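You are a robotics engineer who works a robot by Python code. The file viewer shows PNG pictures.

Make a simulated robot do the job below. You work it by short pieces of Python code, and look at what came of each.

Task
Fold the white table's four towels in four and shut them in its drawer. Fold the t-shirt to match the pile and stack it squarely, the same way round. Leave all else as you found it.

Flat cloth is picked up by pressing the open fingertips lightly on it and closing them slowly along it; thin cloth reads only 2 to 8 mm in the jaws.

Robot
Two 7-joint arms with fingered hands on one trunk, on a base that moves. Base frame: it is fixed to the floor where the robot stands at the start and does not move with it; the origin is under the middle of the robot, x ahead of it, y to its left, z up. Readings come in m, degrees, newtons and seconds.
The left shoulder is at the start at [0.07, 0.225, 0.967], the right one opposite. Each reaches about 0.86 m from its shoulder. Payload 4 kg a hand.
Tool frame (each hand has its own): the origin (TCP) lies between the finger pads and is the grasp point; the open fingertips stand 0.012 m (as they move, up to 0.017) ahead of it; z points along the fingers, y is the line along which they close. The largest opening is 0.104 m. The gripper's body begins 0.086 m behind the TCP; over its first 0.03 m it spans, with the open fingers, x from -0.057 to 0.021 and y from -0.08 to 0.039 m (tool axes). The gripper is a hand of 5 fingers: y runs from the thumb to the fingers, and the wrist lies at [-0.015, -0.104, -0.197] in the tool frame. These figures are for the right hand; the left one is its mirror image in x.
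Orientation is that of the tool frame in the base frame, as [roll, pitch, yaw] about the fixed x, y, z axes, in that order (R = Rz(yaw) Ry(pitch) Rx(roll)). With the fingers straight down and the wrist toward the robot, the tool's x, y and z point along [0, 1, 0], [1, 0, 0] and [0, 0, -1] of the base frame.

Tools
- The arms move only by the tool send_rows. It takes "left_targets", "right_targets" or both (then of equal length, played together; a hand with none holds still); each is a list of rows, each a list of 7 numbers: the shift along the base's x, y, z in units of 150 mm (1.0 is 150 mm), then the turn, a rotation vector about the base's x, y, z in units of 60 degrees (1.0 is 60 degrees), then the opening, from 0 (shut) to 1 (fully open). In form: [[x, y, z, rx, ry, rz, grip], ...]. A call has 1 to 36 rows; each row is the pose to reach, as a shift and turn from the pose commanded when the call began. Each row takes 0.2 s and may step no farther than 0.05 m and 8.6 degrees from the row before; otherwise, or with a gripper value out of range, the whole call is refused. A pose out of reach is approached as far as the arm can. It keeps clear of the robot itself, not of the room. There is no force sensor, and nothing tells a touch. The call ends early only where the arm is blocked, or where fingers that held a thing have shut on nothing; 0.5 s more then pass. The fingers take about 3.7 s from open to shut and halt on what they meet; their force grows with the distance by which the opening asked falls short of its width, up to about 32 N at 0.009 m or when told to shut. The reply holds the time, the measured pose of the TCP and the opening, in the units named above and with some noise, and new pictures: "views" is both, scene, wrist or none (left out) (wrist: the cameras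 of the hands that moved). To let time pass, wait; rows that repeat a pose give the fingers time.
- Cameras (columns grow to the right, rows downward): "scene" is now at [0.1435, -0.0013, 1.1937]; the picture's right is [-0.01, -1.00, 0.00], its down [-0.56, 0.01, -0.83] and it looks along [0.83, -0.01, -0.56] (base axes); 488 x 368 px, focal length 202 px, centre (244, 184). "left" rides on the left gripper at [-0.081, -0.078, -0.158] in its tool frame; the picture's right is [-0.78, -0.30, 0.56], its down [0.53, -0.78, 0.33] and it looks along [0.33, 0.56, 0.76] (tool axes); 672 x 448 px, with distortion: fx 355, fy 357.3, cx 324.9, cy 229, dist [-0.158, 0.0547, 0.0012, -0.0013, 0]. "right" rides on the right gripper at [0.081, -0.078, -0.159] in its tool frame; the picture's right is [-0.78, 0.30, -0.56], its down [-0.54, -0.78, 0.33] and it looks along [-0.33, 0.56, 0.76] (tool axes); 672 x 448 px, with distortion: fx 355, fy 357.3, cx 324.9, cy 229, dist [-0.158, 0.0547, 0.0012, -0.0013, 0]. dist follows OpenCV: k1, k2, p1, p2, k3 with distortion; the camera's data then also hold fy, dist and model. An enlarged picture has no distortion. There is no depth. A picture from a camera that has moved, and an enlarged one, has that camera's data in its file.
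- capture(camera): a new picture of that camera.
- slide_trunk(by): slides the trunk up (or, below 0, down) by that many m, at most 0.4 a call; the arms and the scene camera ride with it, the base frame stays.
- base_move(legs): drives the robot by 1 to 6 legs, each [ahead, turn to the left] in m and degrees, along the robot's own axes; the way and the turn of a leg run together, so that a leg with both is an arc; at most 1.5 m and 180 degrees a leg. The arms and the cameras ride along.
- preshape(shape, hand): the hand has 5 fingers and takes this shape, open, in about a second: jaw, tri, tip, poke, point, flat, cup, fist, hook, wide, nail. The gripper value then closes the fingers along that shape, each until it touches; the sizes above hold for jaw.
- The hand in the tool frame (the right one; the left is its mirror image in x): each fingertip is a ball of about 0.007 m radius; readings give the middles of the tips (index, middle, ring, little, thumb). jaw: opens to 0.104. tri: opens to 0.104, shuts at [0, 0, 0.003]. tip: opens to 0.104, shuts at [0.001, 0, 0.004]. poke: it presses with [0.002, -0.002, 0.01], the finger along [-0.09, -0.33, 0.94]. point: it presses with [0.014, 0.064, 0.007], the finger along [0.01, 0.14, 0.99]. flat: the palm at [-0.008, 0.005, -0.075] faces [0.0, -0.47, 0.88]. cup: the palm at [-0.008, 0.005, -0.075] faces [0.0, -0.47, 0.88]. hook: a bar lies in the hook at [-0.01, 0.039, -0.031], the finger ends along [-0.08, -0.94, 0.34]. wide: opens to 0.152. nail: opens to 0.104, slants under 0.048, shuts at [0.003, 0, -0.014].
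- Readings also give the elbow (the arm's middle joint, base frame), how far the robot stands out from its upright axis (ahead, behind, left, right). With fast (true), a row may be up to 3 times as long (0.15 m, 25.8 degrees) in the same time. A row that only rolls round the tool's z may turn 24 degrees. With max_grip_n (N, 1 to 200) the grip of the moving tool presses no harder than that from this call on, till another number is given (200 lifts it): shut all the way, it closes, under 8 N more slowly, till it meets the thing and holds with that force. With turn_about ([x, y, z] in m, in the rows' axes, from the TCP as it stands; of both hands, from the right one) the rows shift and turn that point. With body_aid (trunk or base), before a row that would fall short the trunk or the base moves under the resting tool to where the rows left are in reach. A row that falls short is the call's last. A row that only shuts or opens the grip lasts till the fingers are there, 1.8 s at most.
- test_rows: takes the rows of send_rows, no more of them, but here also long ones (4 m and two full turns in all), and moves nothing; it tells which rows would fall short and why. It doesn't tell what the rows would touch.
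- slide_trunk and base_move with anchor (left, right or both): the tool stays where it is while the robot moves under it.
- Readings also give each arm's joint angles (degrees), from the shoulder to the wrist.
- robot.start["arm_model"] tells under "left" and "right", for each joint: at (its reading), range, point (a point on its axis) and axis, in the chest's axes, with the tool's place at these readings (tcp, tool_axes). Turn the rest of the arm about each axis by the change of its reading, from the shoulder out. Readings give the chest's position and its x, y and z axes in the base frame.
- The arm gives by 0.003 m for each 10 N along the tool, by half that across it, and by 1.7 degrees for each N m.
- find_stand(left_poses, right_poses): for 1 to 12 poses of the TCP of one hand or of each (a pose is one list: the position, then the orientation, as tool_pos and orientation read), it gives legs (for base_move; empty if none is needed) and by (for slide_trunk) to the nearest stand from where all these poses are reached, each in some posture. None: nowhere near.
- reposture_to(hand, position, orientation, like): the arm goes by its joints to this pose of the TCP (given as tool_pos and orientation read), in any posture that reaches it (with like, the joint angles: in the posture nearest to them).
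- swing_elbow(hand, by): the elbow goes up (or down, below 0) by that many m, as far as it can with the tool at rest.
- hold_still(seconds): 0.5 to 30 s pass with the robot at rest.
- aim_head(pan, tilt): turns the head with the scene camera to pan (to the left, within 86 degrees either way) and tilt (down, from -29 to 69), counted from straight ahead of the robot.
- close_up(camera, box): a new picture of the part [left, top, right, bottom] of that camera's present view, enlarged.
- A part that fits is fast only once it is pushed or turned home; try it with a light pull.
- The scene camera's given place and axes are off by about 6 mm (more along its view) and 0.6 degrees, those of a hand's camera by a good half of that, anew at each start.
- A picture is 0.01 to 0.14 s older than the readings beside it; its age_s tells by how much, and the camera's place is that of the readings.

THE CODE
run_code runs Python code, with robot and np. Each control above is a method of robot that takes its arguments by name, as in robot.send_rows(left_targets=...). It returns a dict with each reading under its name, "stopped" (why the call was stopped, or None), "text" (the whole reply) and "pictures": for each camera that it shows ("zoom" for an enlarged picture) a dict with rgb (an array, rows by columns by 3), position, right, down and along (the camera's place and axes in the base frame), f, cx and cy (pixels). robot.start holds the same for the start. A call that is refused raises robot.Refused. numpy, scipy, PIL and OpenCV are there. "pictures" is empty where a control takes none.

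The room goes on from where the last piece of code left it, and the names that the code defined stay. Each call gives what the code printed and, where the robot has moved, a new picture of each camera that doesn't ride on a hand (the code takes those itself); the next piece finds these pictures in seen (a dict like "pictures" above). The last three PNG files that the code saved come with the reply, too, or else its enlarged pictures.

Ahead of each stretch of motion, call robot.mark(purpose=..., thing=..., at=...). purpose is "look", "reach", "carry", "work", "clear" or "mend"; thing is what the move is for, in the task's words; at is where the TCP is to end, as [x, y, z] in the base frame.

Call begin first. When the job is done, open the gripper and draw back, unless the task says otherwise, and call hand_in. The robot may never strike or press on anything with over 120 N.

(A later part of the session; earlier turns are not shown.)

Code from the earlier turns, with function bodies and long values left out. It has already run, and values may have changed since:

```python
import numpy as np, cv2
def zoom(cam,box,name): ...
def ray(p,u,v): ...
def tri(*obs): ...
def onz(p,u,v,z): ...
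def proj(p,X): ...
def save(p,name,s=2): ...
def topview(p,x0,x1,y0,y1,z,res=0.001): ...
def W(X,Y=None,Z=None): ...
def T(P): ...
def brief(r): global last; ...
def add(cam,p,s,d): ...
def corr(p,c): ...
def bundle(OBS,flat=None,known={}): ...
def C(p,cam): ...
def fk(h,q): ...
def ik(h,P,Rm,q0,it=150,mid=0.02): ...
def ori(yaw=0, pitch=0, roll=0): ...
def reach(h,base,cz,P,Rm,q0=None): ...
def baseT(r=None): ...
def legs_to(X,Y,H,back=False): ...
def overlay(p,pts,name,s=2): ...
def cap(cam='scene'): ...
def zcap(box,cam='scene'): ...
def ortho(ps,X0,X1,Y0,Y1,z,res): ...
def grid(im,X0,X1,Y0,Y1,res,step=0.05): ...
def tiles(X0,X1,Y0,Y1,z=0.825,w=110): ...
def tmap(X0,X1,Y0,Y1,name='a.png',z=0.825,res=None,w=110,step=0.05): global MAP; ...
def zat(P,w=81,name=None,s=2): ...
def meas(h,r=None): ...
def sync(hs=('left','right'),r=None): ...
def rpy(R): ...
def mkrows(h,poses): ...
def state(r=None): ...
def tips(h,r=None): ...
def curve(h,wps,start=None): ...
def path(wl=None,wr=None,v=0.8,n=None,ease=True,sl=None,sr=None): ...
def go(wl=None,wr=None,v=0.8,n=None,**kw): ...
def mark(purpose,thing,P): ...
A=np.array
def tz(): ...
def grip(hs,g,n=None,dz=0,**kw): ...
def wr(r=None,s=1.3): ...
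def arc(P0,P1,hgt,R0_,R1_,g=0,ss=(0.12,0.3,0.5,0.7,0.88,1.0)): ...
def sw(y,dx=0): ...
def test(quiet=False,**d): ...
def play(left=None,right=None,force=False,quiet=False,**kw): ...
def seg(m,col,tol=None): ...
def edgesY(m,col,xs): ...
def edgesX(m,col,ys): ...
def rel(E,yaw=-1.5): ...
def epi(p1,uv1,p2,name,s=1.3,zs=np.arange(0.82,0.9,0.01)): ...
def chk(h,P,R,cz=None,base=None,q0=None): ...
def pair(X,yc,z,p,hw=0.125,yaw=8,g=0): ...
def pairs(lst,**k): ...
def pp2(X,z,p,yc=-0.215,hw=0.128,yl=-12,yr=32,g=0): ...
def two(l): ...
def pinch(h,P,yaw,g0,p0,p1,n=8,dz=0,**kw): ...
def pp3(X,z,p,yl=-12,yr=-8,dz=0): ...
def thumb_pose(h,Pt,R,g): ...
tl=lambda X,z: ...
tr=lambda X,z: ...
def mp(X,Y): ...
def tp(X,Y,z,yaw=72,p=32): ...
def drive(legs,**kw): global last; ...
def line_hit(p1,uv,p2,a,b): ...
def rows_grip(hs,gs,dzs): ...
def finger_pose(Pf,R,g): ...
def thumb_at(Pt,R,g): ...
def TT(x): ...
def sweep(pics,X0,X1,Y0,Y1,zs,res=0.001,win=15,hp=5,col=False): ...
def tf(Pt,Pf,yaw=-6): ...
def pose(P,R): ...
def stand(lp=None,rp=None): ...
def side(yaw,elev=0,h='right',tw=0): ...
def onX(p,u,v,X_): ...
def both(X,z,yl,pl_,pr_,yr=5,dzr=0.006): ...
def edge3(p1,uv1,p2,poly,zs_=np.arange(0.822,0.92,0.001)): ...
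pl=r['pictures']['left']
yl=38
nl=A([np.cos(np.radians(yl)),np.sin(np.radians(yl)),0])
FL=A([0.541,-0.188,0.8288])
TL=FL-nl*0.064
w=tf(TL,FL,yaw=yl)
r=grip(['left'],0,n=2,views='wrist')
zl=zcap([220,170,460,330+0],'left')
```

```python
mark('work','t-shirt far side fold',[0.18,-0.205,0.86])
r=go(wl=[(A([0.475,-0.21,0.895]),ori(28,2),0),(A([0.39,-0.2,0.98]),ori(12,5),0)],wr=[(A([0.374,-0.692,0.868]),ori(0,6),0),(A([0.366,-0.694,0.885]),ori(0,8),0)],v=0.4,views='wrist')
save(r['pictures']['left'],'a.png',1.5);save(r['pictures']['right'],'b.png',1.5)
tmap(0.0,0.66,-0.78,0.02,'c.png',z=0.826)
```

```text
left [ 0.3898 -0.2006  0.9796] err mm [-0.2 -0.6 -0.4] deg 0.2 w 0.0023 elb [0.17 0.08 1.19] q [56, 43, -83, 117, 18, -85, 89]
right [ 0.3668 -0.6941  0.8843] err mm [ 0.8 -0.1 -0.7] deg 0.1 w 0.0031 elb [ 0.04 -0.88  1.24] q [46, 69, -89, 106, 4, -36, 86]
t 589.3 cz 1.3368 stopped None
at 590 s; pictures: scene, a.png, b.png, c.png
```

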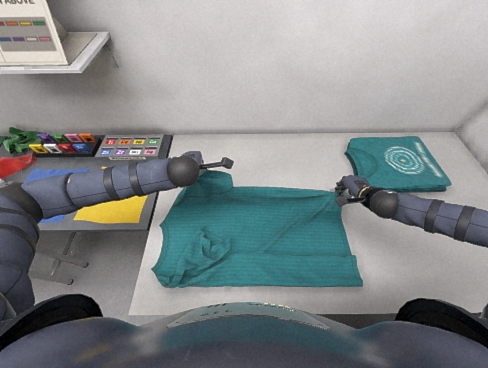

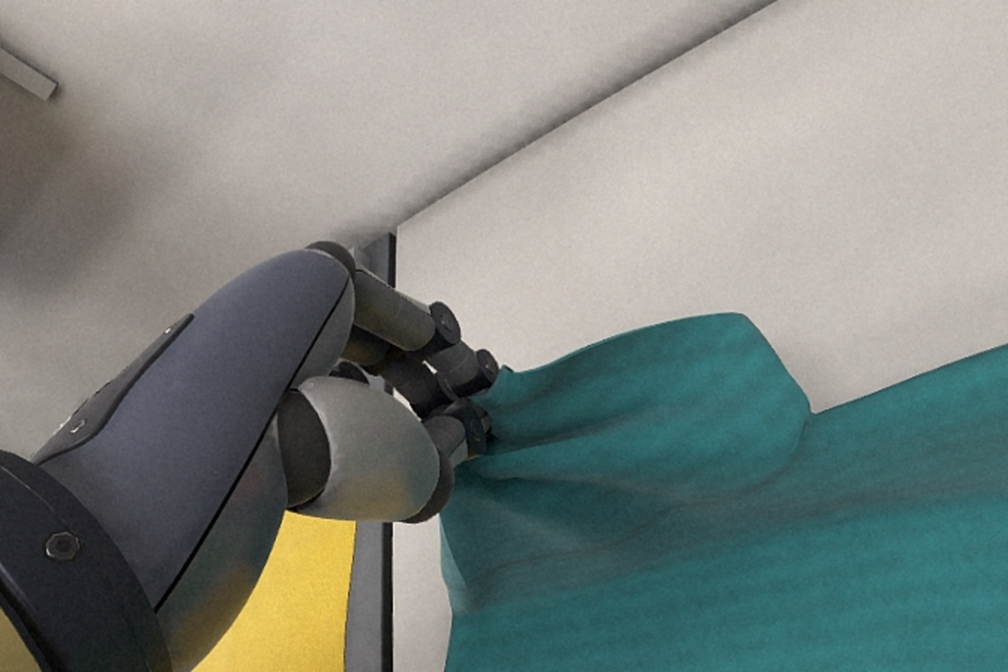

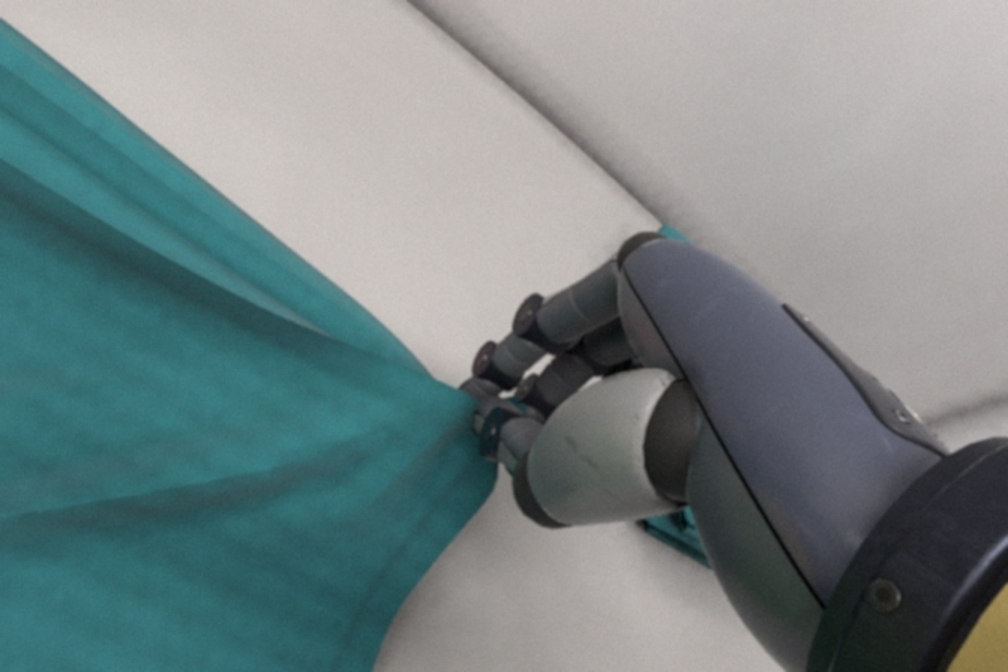

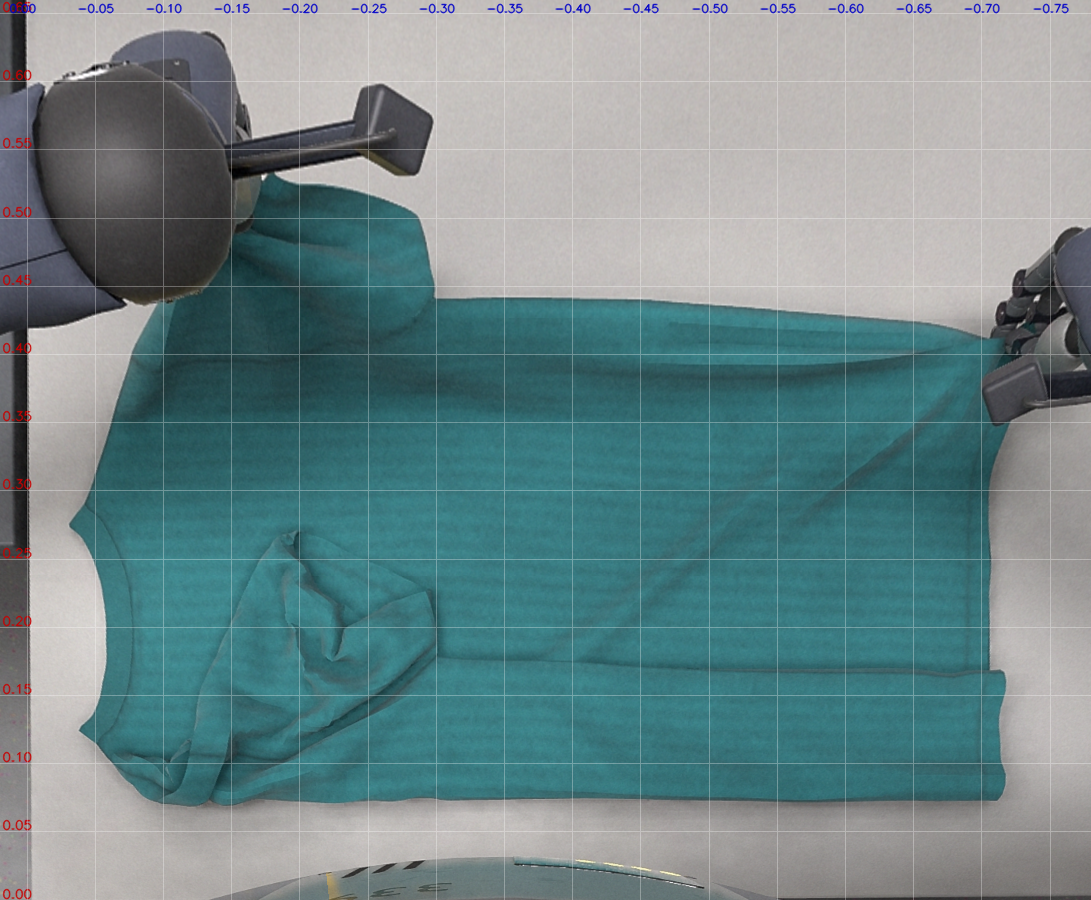

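```python
pl=r['pictures']['left'];pr=r['pictures']['right']
zs=zat([0.42,-0.42,0.85],w=170,name='a.png',s=2)
def fromMap(X,Y,p,z=0.826): return proj(p,W([X,Y,z]))[0]
u,v=fromMap(0.441,-0.299,zs); print(TT(tri((zs,u,v),(pl,812/1.5,415/1.5))))
u,v=fromMap(0.502,-0.287,zs); print(TT(tri((zs,u,v),(pl,745/1.5,315/1.5))))
s2=A([(0,20),(100,97),(200,172),(300,250),(380,322),(430,375)])/1.5
_=edge3(zs,[fromMap(0.441,-0.40,zs),fromMap(0.437,-0.48,zs),fromMap(0.431,-0.55,zs),fromMap(0.425,-0.63,zs)],pr,s2)
```

```text
(array([ 0.3871, -0.3034,  0.9118]), [0.0015, 0.0015])
(array([ 0.4322, -0.294 ,  0.9234]), [0.0015, 0.0015])
[ 0.4435 -0.4003  0.822 ] 146.24
[ 0.4173 -0.4739  0.858 ] 13.49
[ 0.3872 -0.5292  0.898 ] 0.06
[ 0.3818 -0.601   0.898 ] 0.18
at 590 s; pictures: a.png
```

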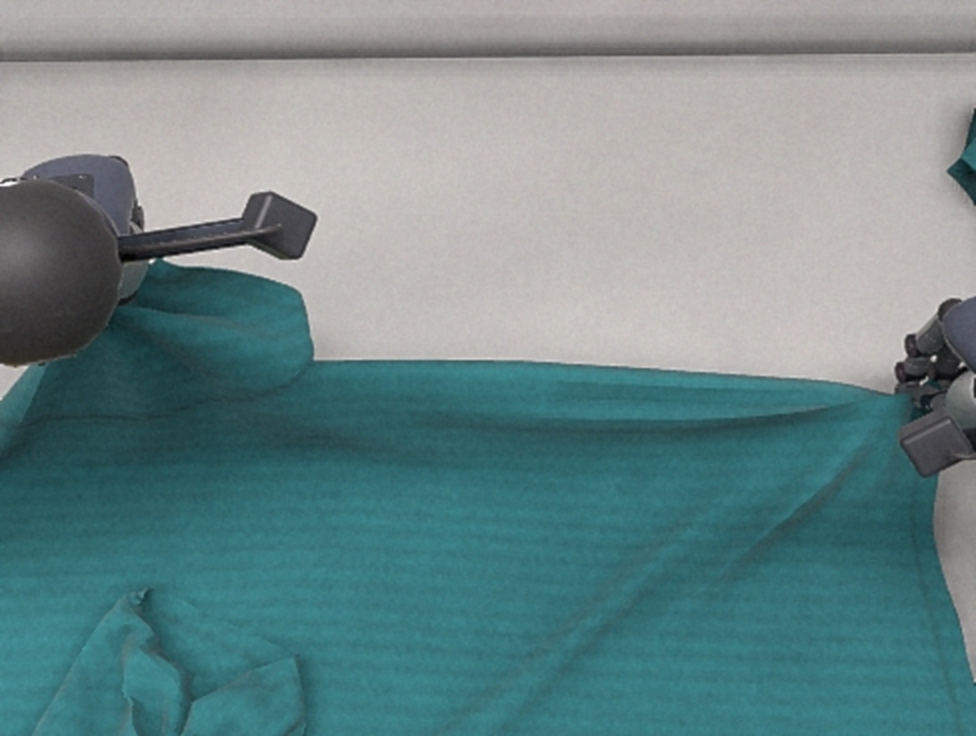

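```python
r=go(wl=[(A([0.32,-0.2,0.99]),ori(2,10),0),(A([0.245,-0.2,0.94]),ori(-8,17),0)],wr=[(A([0.332,-0.694,0.888]),ori(0,14),0),(A([0.302,-0.694,0.868]),ori(0,22),0)],v=0.4,views='wrist')
save(r['pictures']['left'],'a.png',1.5);save(r['pictures']['right'],'b.png',1.5)
tmap(0.0,0.56,-0.78,0.02,'c.png',z=0.83)
```

```text
left [ 0.2456 -0.2004  0.9395] err mm [ 0.6 -0.4 -0.5] deg 0.5 w 0.0023 elb [0.08 0.14 1.18] q [40, 56, -100, 136, -23, -77, 95]
right [ 0.3022 -0.6938  0.8676] err mm [ 0.2  0.2 -0.4] deg 0.3 w 0.0 elb [-0.01 -0.88  1.23] q [25, 72, -84, 111, -42, -45, 120]
t 592.1 cz 1.3368 stopped None
at 593 s; pictures: scene, a.png, b.png, c.png
```

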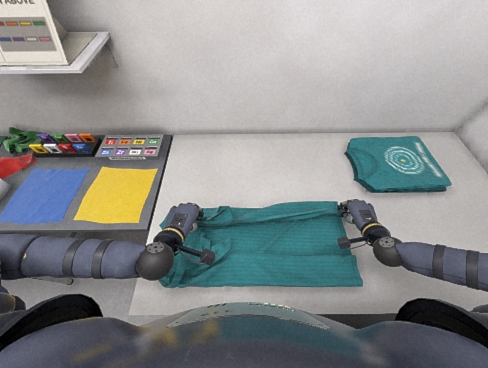

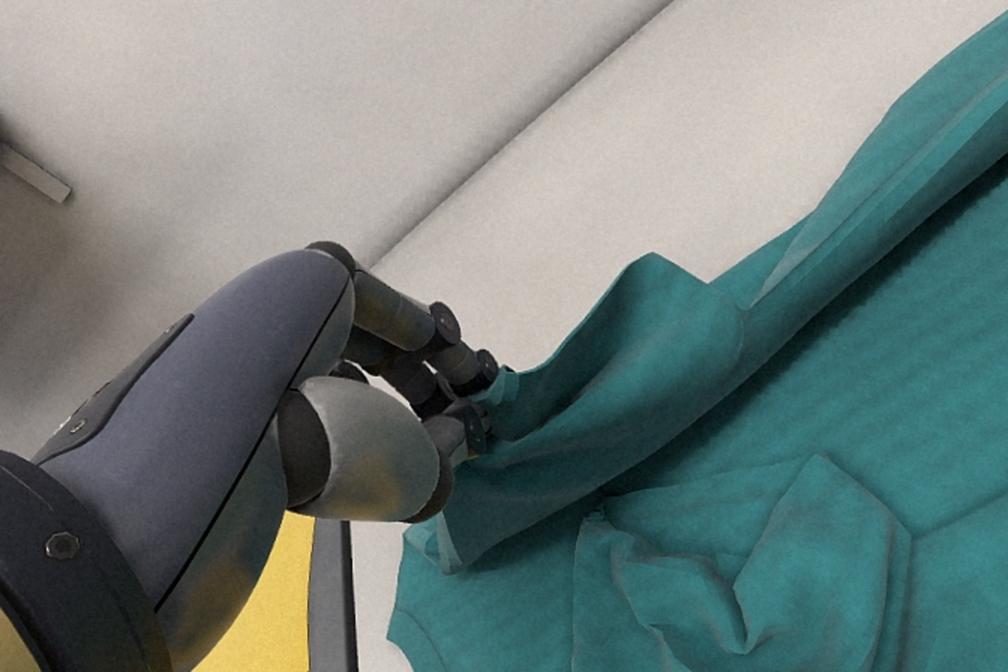

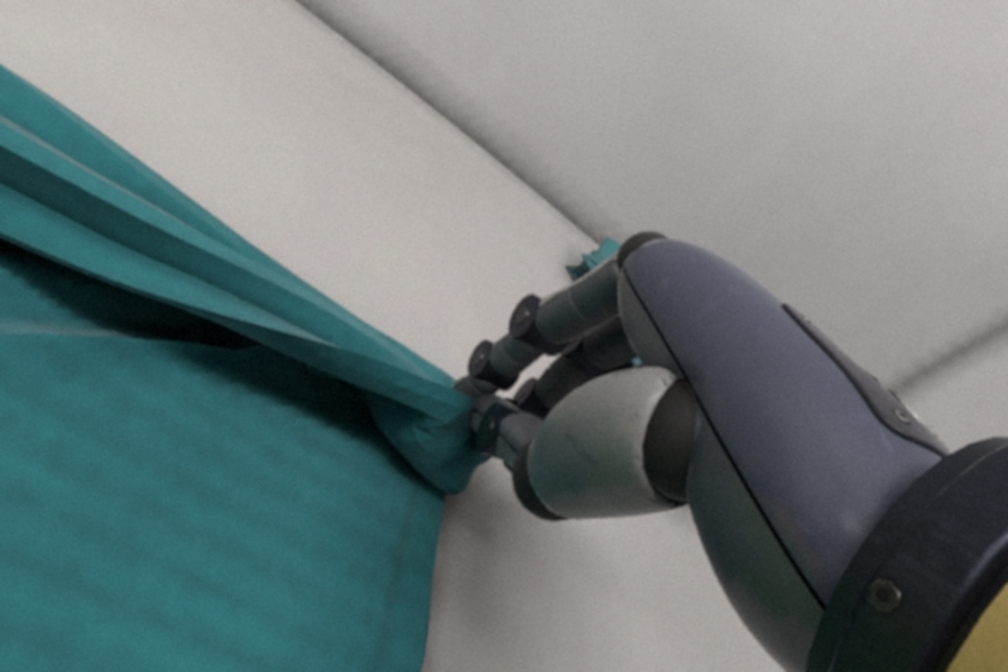

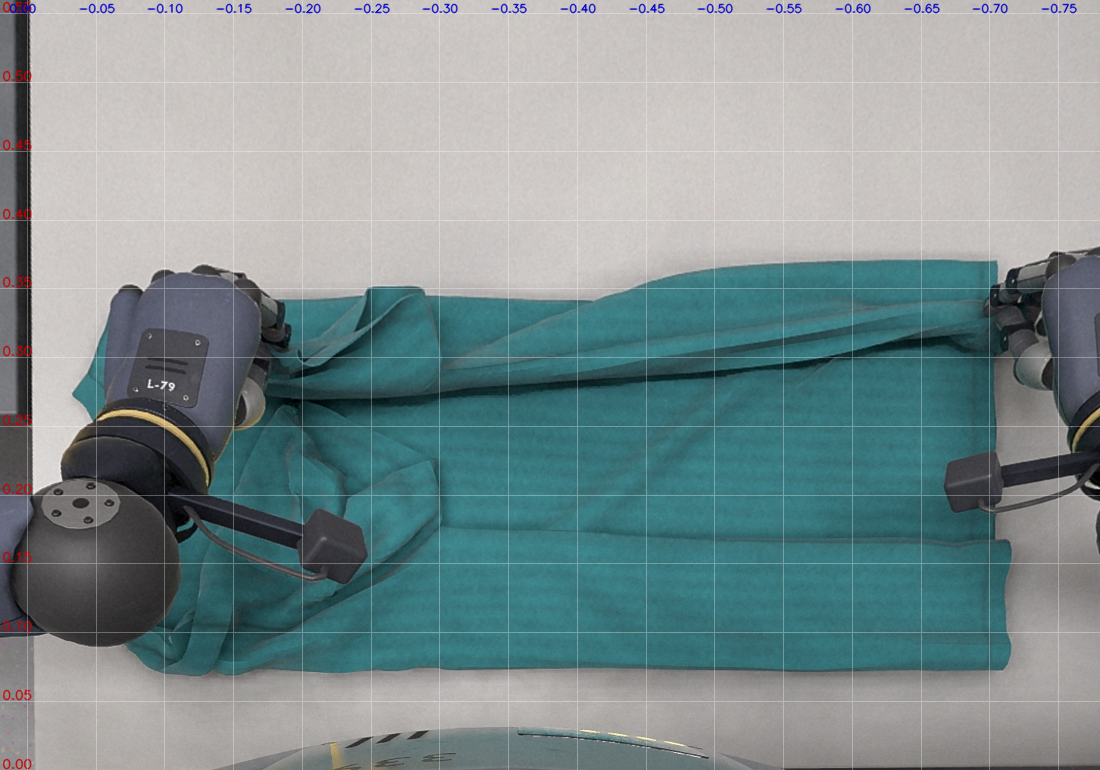

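```python
zr=zcap([150,150,450,350],'right');save(zr,'a.png',1.5)
zs=zat([0.32,-0.64,0.85],w=81,name='b.png',s=2)
print(tips('right'))
```

```text
[[ 0.3185 -0.6844  0.8668]
 [ 0.3081 -0.706   0.8669]
 [ 0.3039 -0.7209  0.8679]
 [ 0.301  -0.7353  0.8798]
 [ 0.3072 -0.6921  0.8728]]
at 593 s; pictures: a.png, b.png
```

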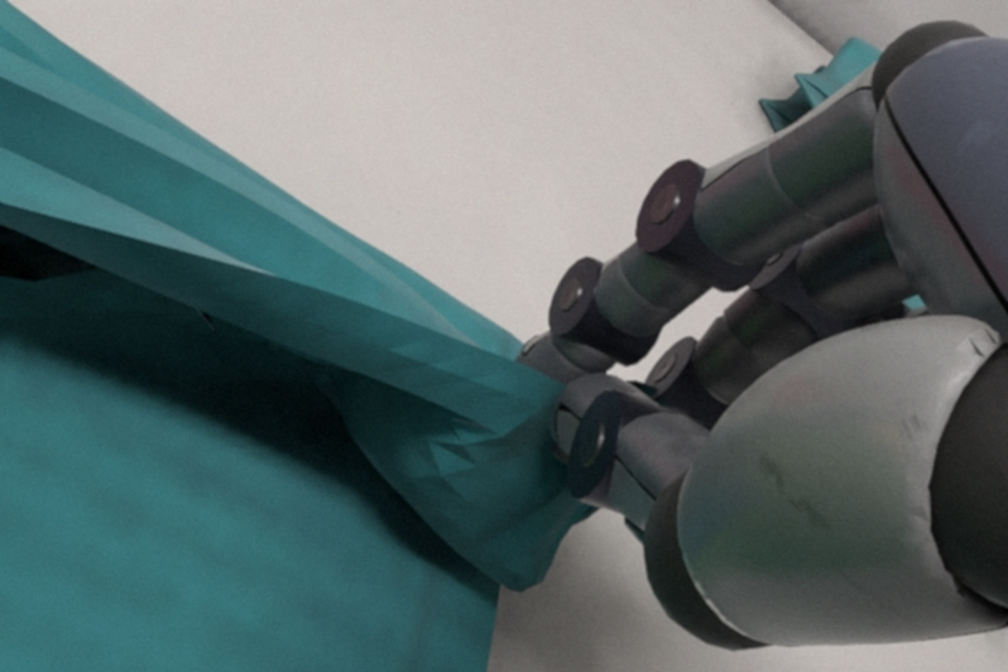

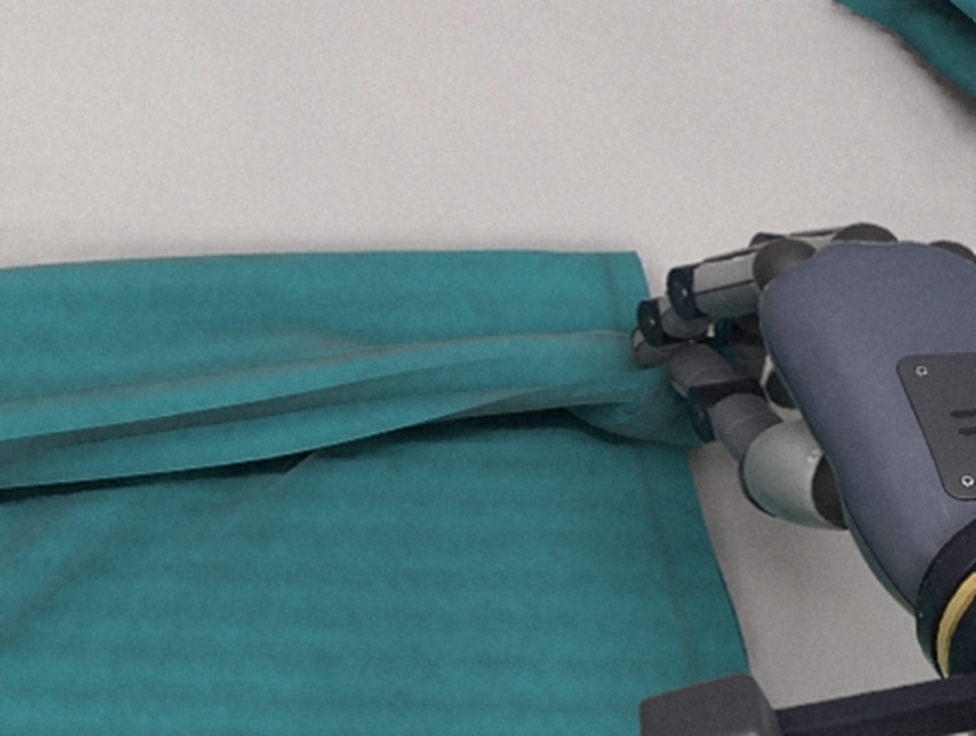

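```python
wl=[(A([0.222,-0.198,0.918]),ori(-20,18),0),(A([0.2,-0.195,0.895]),ori(-32,18),0)]
wr_=[(A([0.275,-0.696,0.872]),ori(0,22),0),(A([0.245,-0.697,0.866]),ori(0,22),0)]
q=None
for w in wl: q=chk('left',w[0],w[1],q0=q)
r=go(wl=wl,wr=wr_,v=0.35,views='wrist')
save(r['pictures']['left'],'a.png',1.5);save(r['pictures']['right'],'b.png',1.5)
tmap(0.0,0.56,-0.78,0.02,'c.png',z=0.83)
```

```text
left [ 0.222 -0.198  0.918] e 0.0 [  38.   62. -105.  133.  -34.  -61.   96.] [0.06 0.15 1.2 ]
left [ 0.2   -0.195  0.895] e 0.0 [  38.   66. -108.  129.  -43.  -46.   97.] [0.05 0.17 1.21]
left [ 0.1999 -0.1947  0.8949] err mm [-0.1  0.3 -0.1] deg 0.2 w 0.0023 elb [0.05 0.17 1.21] q [39, 66, -108, 129, -42, -46, 97]
right [ 0.2453 -0.6967  0.8659] err mm [ 0.3  0.3 -0.1] deg 0.3 w 0.0 elb [-0.03 -0.89  1.24] q [18, 76, -86, 115, -51, -51, 126]
t 595.1 cz 1.3366 stopped None
at 596 s; pictures: scene, a.png, b.png, c.png
```

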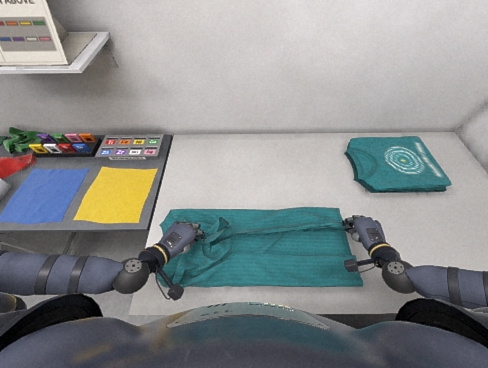

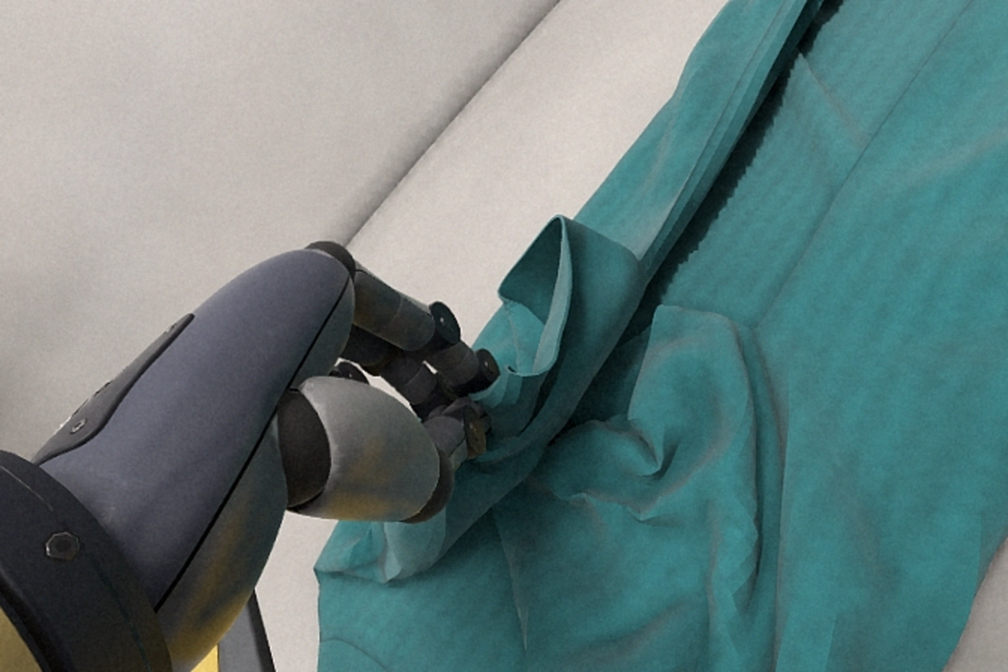

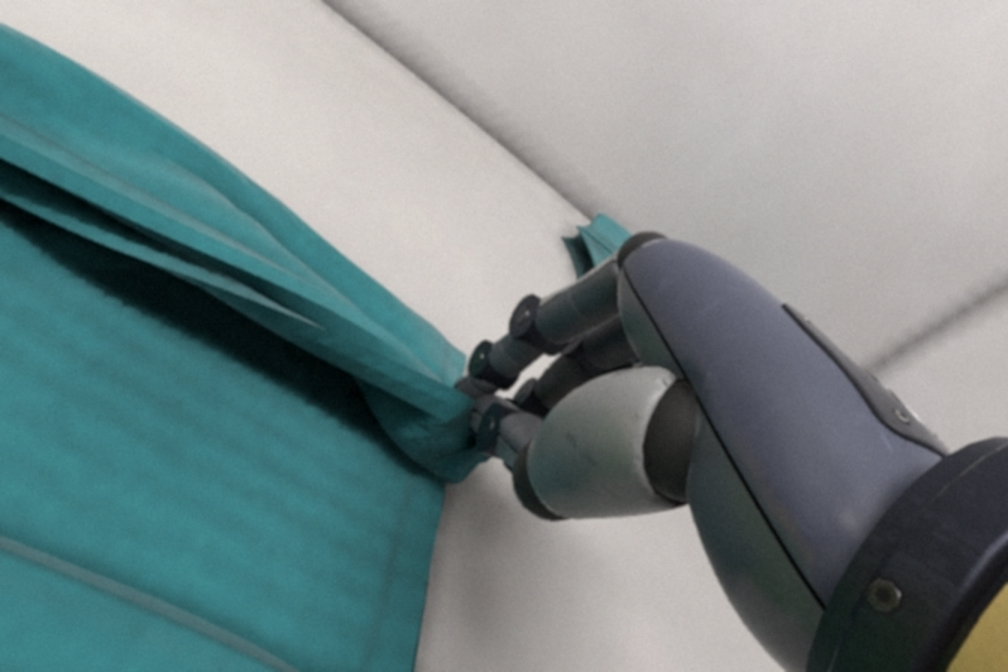

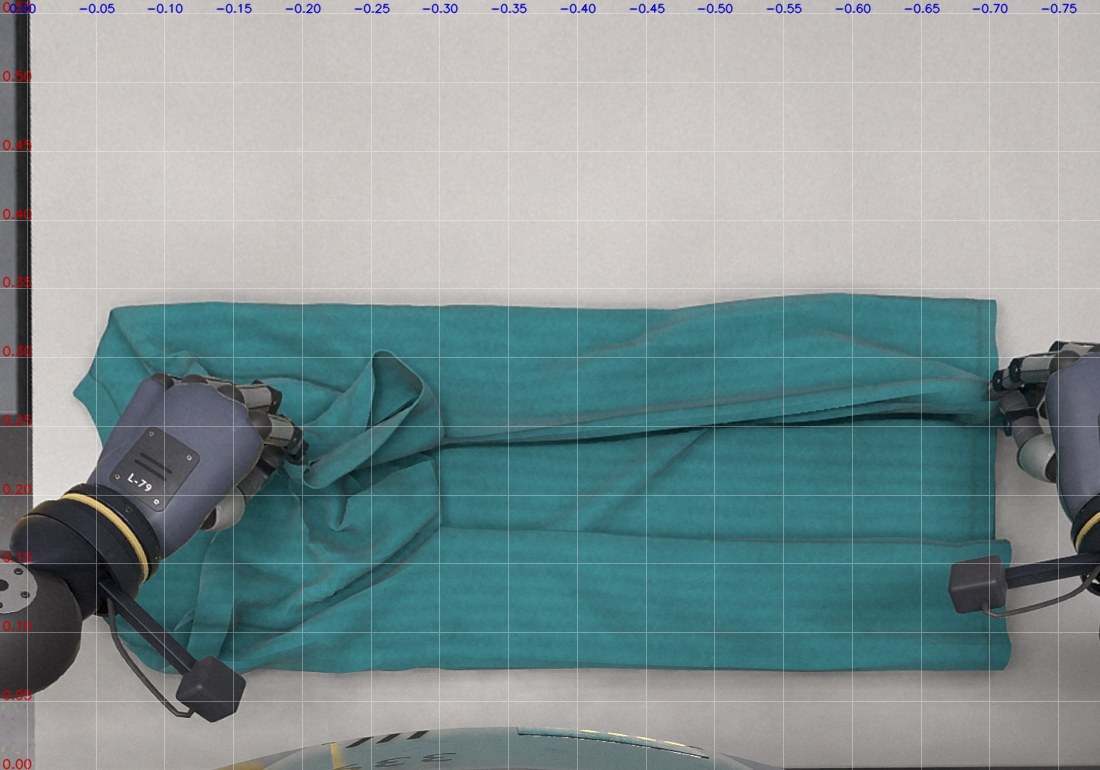

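```python
wl=[(A([0.168,-0.197,0.866]),ori(-36,20),0)]
wr_=[(A([0.23,-0.697,0.846]),ori(0,24),0)]
r=go(wl=wl,wr=wr_,v=0.35,views='wrist')
save(r['pictures']['left'],'a.png',1.5);save(r['pictures']['right'],'b.png',1.5)
tmap(0.0,0.56,-0.78,0.02,'c.png',z=0.83)
```

```text
left [ 0.1673 -0.1975  0.8658] err mm [-0.7 -0.5 -0.2] deg 0.3 w 0.0022 elb [0.04 0.16 1.2 ] q [32, 64, -109, 124, -56, -45, 104]
right [ 0.2299 -0.6972  0.8455] err mm [-0.1 -0.2 -0.5] deg 0.3 w 0.0 elb [-0.02 -0.89  1.23] q [17, 74, -90, 111, -58, -54, 132]
t 597.5 cz 1.3362 stopped None
at 598 s; pictures: scene, a.png, b.png, c.png
```

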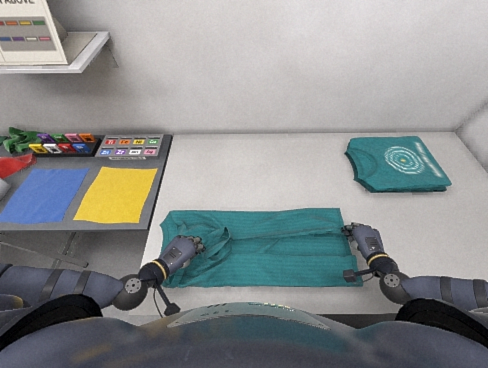

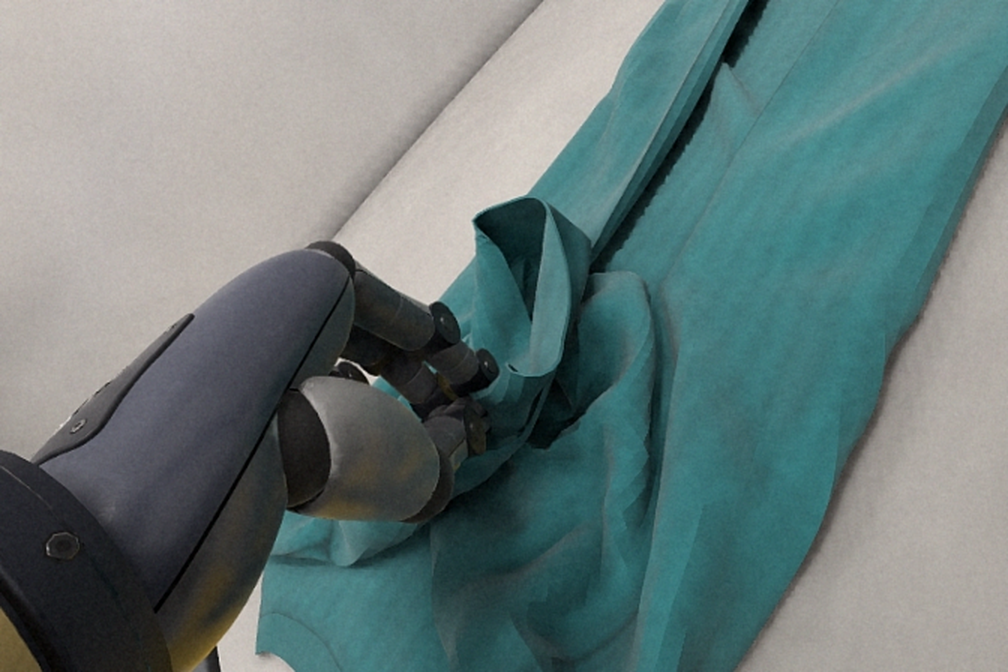

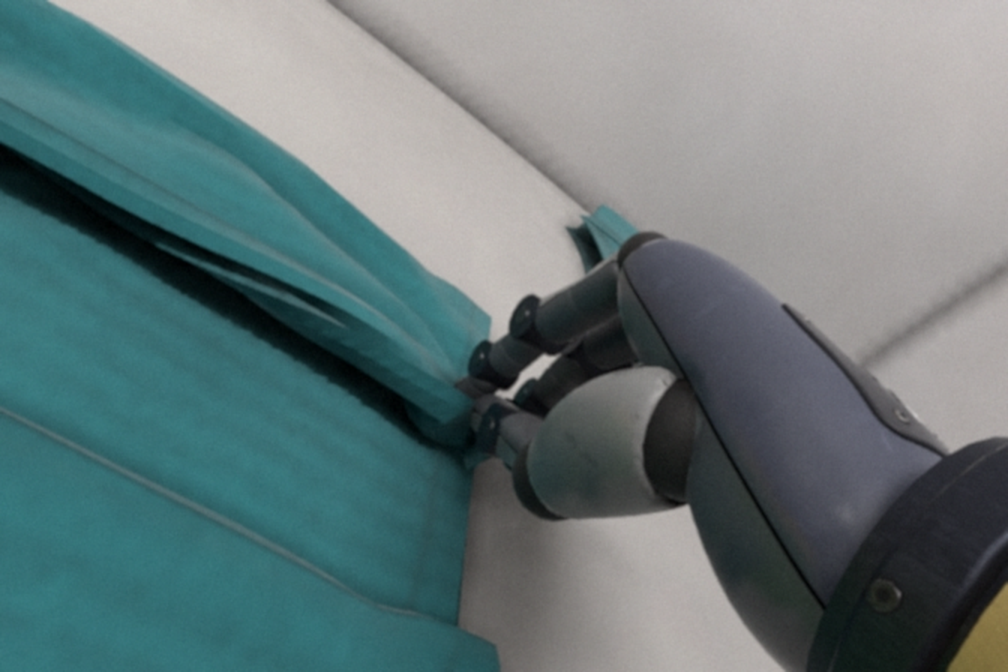

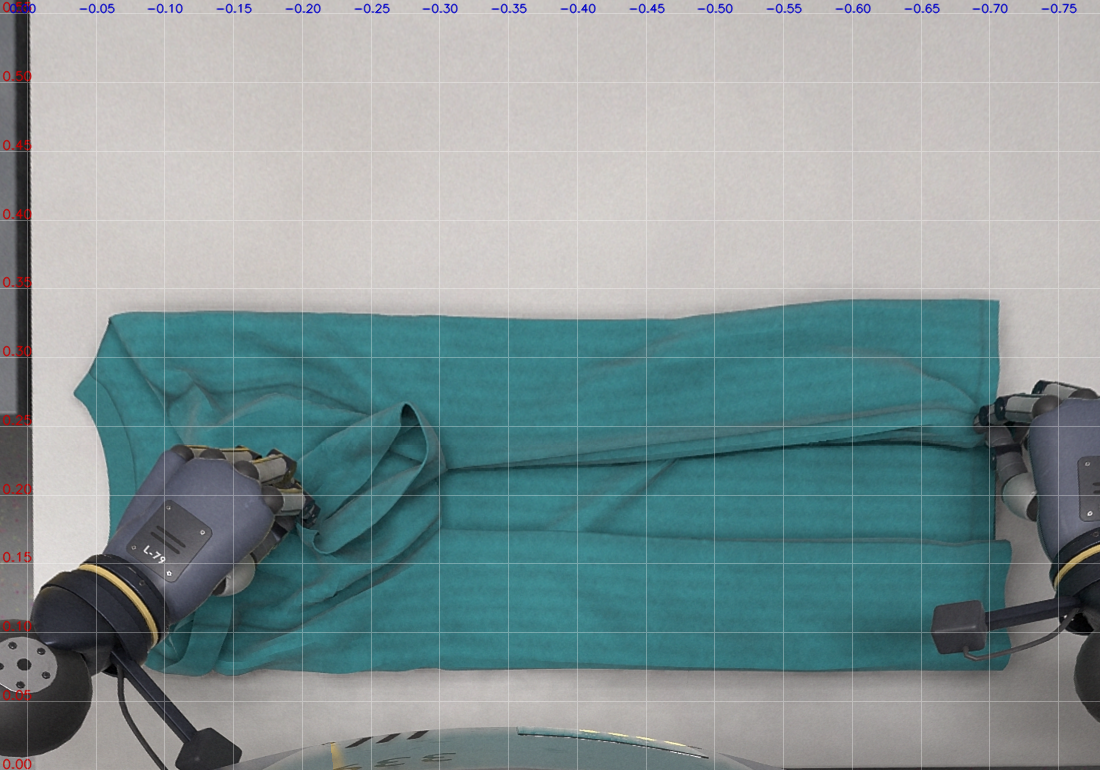

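```python
mark('clear','t-shirt far side',[0.13,-0.19,0.95])
wl=[(A([0.158,-0.192,0.871]),ori(-36,20),0.22),(A([0.138,-0.183,0.895]),ori(-36,14),0.36),(A([0.13,-0.17,0.95]),ori(-36,0),0.42)]
wr_=[(A([0.221,-0.698,0.851]),ori(0,24),0.22),(A([0.205,-0.702,0.872]),ori(0,18),0.36),(A([0.2,-0.72,0.92]),ori(0,4),0.42)]
r=go(wl=wl,wr=wr_,n=12,views='wrist')
save(r['pictures']['left'],'a.png',1.5);save(r['pictures']['right'],'b.png',1.5)
tmap(0.0,0.56,-0.78,0.02,'c.png',z=0.83)
```

```text
left hand would fall short: row 10, 11, 12 (row 10: joint 4 at its end (1 is at the shoulder); short by 0.007 m and 2.0 degrees; the last pose is in reach with the trunk moved by 0.05 m; with body_aid the robot looks for a place from which the rows are in reach)
Traceback (most recent call last):
  File "code235", line 4, in <module>
    r=go(wl=wl,wr=wr_,n=12,views='wrist')
  File "code13", line 63, in go
    def go(wl=None,wr=None,v=0.8,n=None,**kw): return play(**path(wl,wr,v,n),**kw)
                                                      ~~~~^^^^^^^^^^^^^^^^^^^^^^^^
  File "code25", line 13, in play
    if not force and not test(left=left,right=right): raise RuntimeError('not in reach; nothing moved')
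                                                      ^^^^^^^^^^^^^^^^^^^^^^^^^^^^^^^^^^^^^^^^^^^^^^^^^
RuntimeError: not in reach; nothing moved
at 598 s; pictures: scene
```

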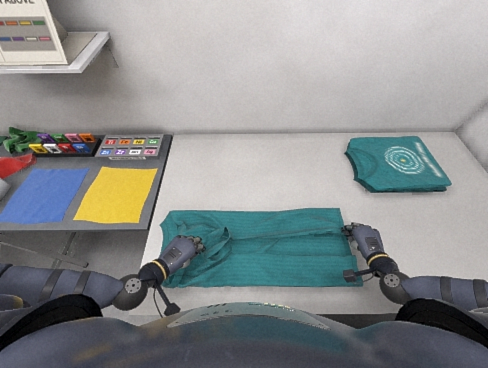

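```python
wl=[(A([0.158,-0.192,0.871]),ori(-36,20),0.22),(A([0.142,-0.183,0.893]),ori(-36,14),0.36),(A([0.15,-0.165,0.922]),ori(-36,4),0.42)]
r=go(wl=wl,wr=wr_,n=11,views='wrist')
save(r['pictures']['left'],'a.png',1.5);save(r['pictures']['right'],'b.png',1.5)
tmap(0.0,0.56,-0.78,0.02,'c.png',z=0.83)
```

```text
left [ 0.15   -0.1649  0.9222] err mm [0.  0.1 0.2] deg 0.3 w 0.0406 elb [0.03 0.19 1.26] q [45, 75, -111, 141, -17, -45, 75]
right [ 0.2002 -0.72    0.9198] err mm [ 0.2 -0.  -0.2] deg 0.1 w 0.0449 elb [-0.05 -0.9   1.33] q [25, 92, -84, 130, -16, -38, 103]
t 600.7 cz 1.3361 stopped None
at 601 s; pictures: scene, a.png, b.png, c.png
```

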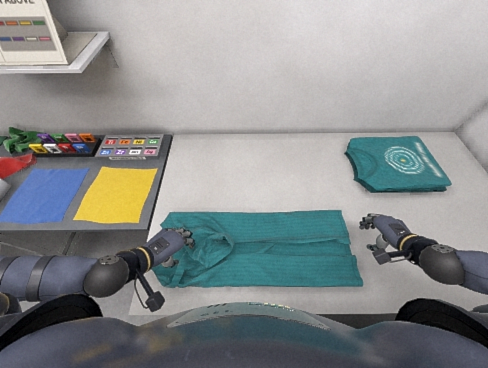

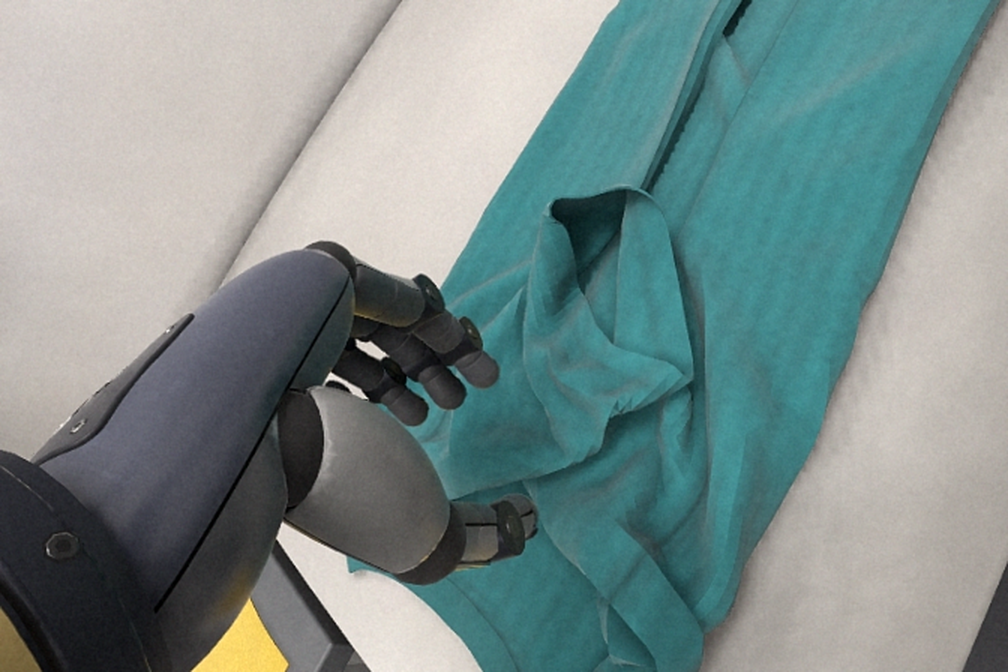

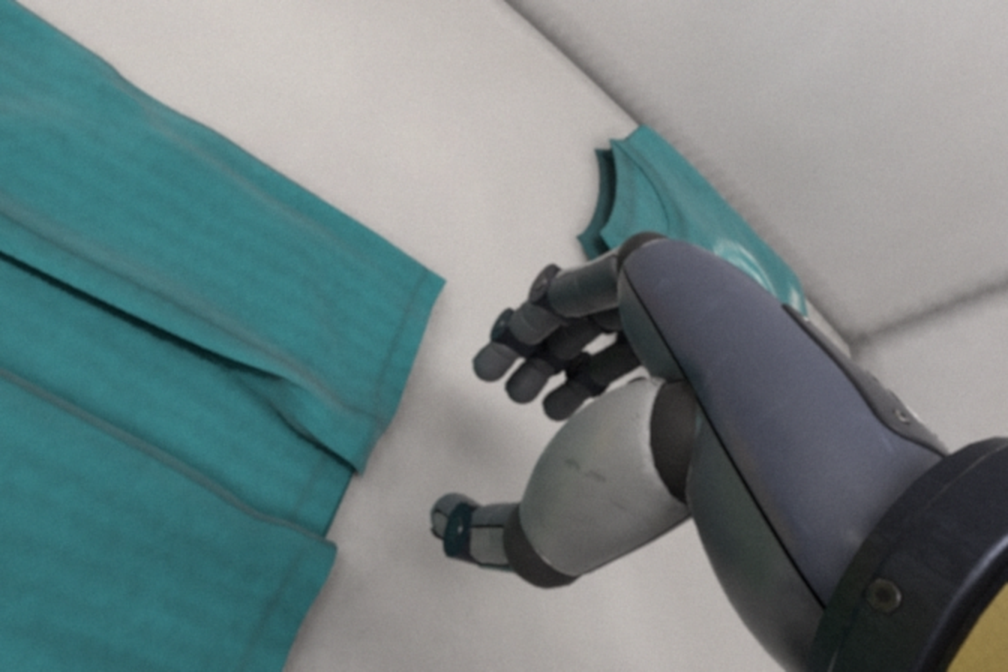

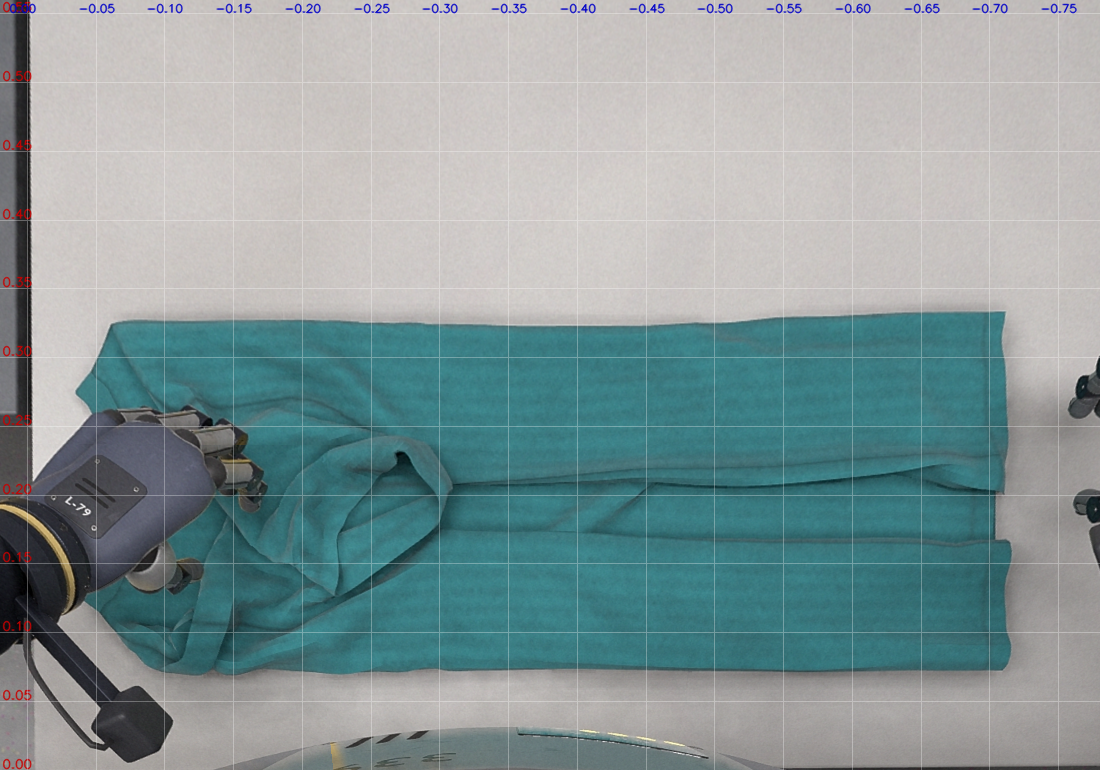

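```python
pl=r['pictures']['left']
zs=zat([0.2,-0.22,0.85],w=100,name='a.png',s=2)
zl=zcap([290,100,530,340],'left');save(zl,'b.png',1.5)
tmap(0.34,0.76,-1.24,-0.72,'c.png',z=0.855,w=70,step=0.05)
```

```text
at 601 s; pictures: a.png, b.png, c.png
```

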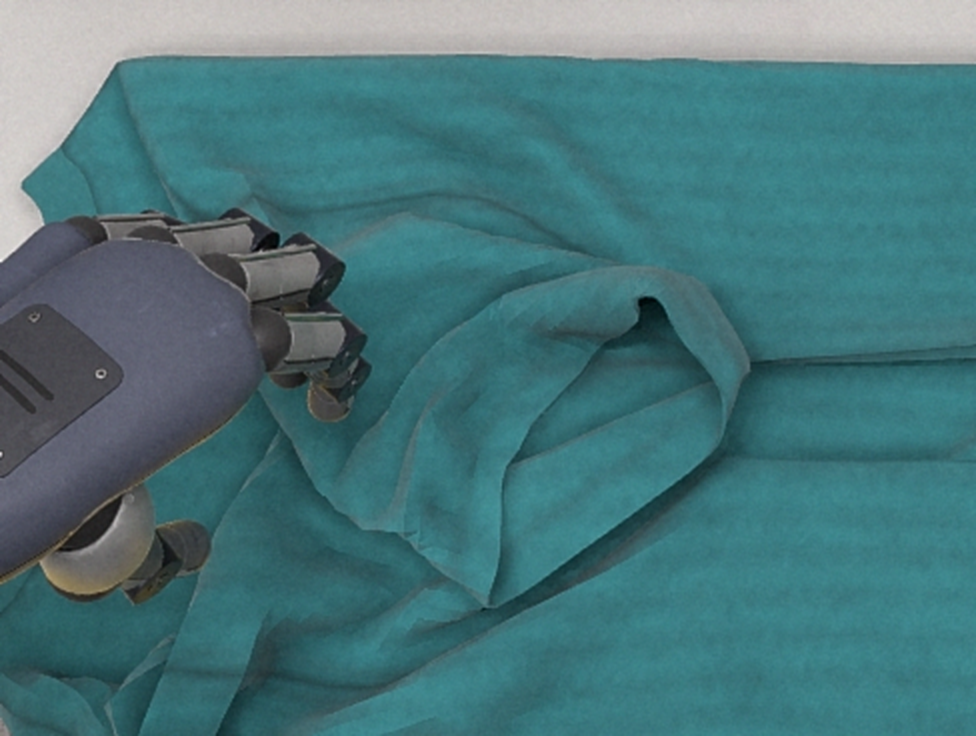

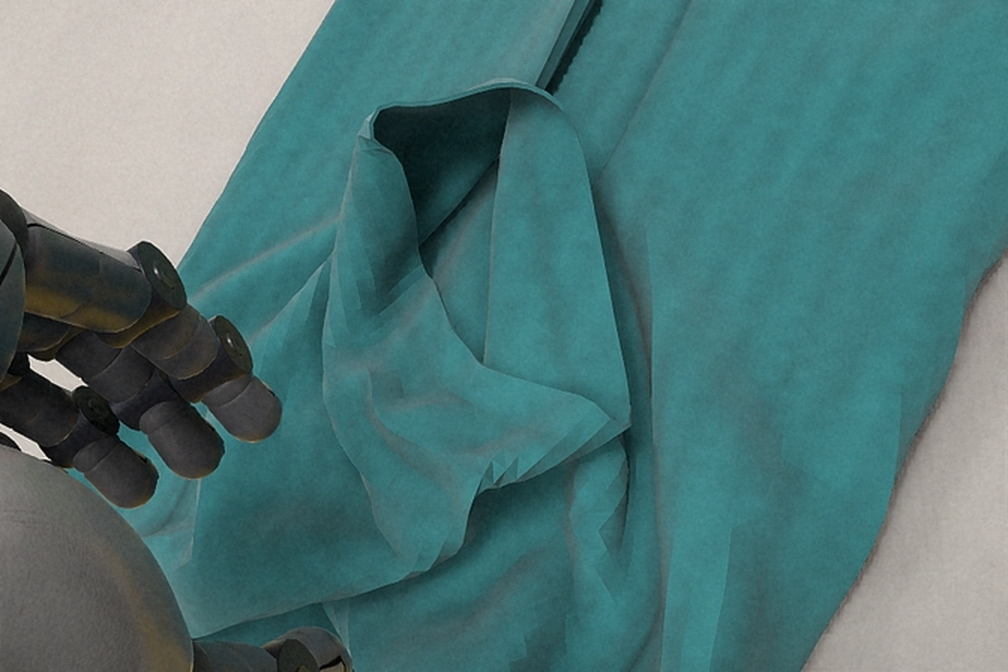

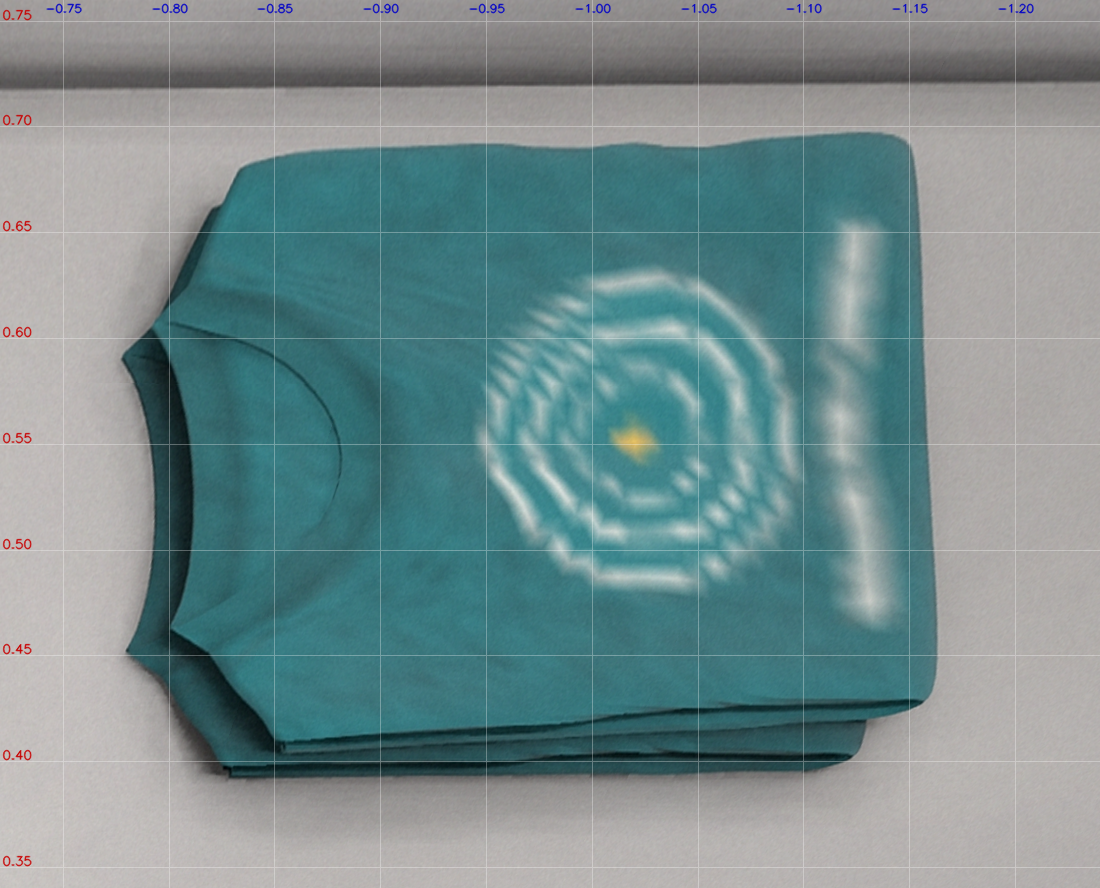

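```python
for a,b in [((643,297),(372,115)),((488,607),(630,428)),((508,465),(484,366)),((716,382),(512,92)),((405,540),(480,492)),((325,497),(425,572))]:
    print(TT(tri((zs,a[0]/2,a[1]/2),(zl,b[0]/1.5,b[1]/1.5))))
```

```text
(array([ 0.2098, -0.2772,  0.8958]), [0.0003, 0.0003])
(array([ 0.1221, -0.2282,  0.8523]), [0.0006, 0.0006])
(array([ 0.1669, -0.2304,  0.8517]), [0.0004, 0.0004])
(array([ 0.1867, -0.3013,  0.8758]), [0.0015, 0.0015])
(array([ 0.1428, -0.1989,  0.8612]), [0.0021, 0.0021])
(array([ 0.1565, -0.1711,  0.8481]), [0.0021, 0.0021])
at 601 s; pictures: none, as the robot has not moved
```

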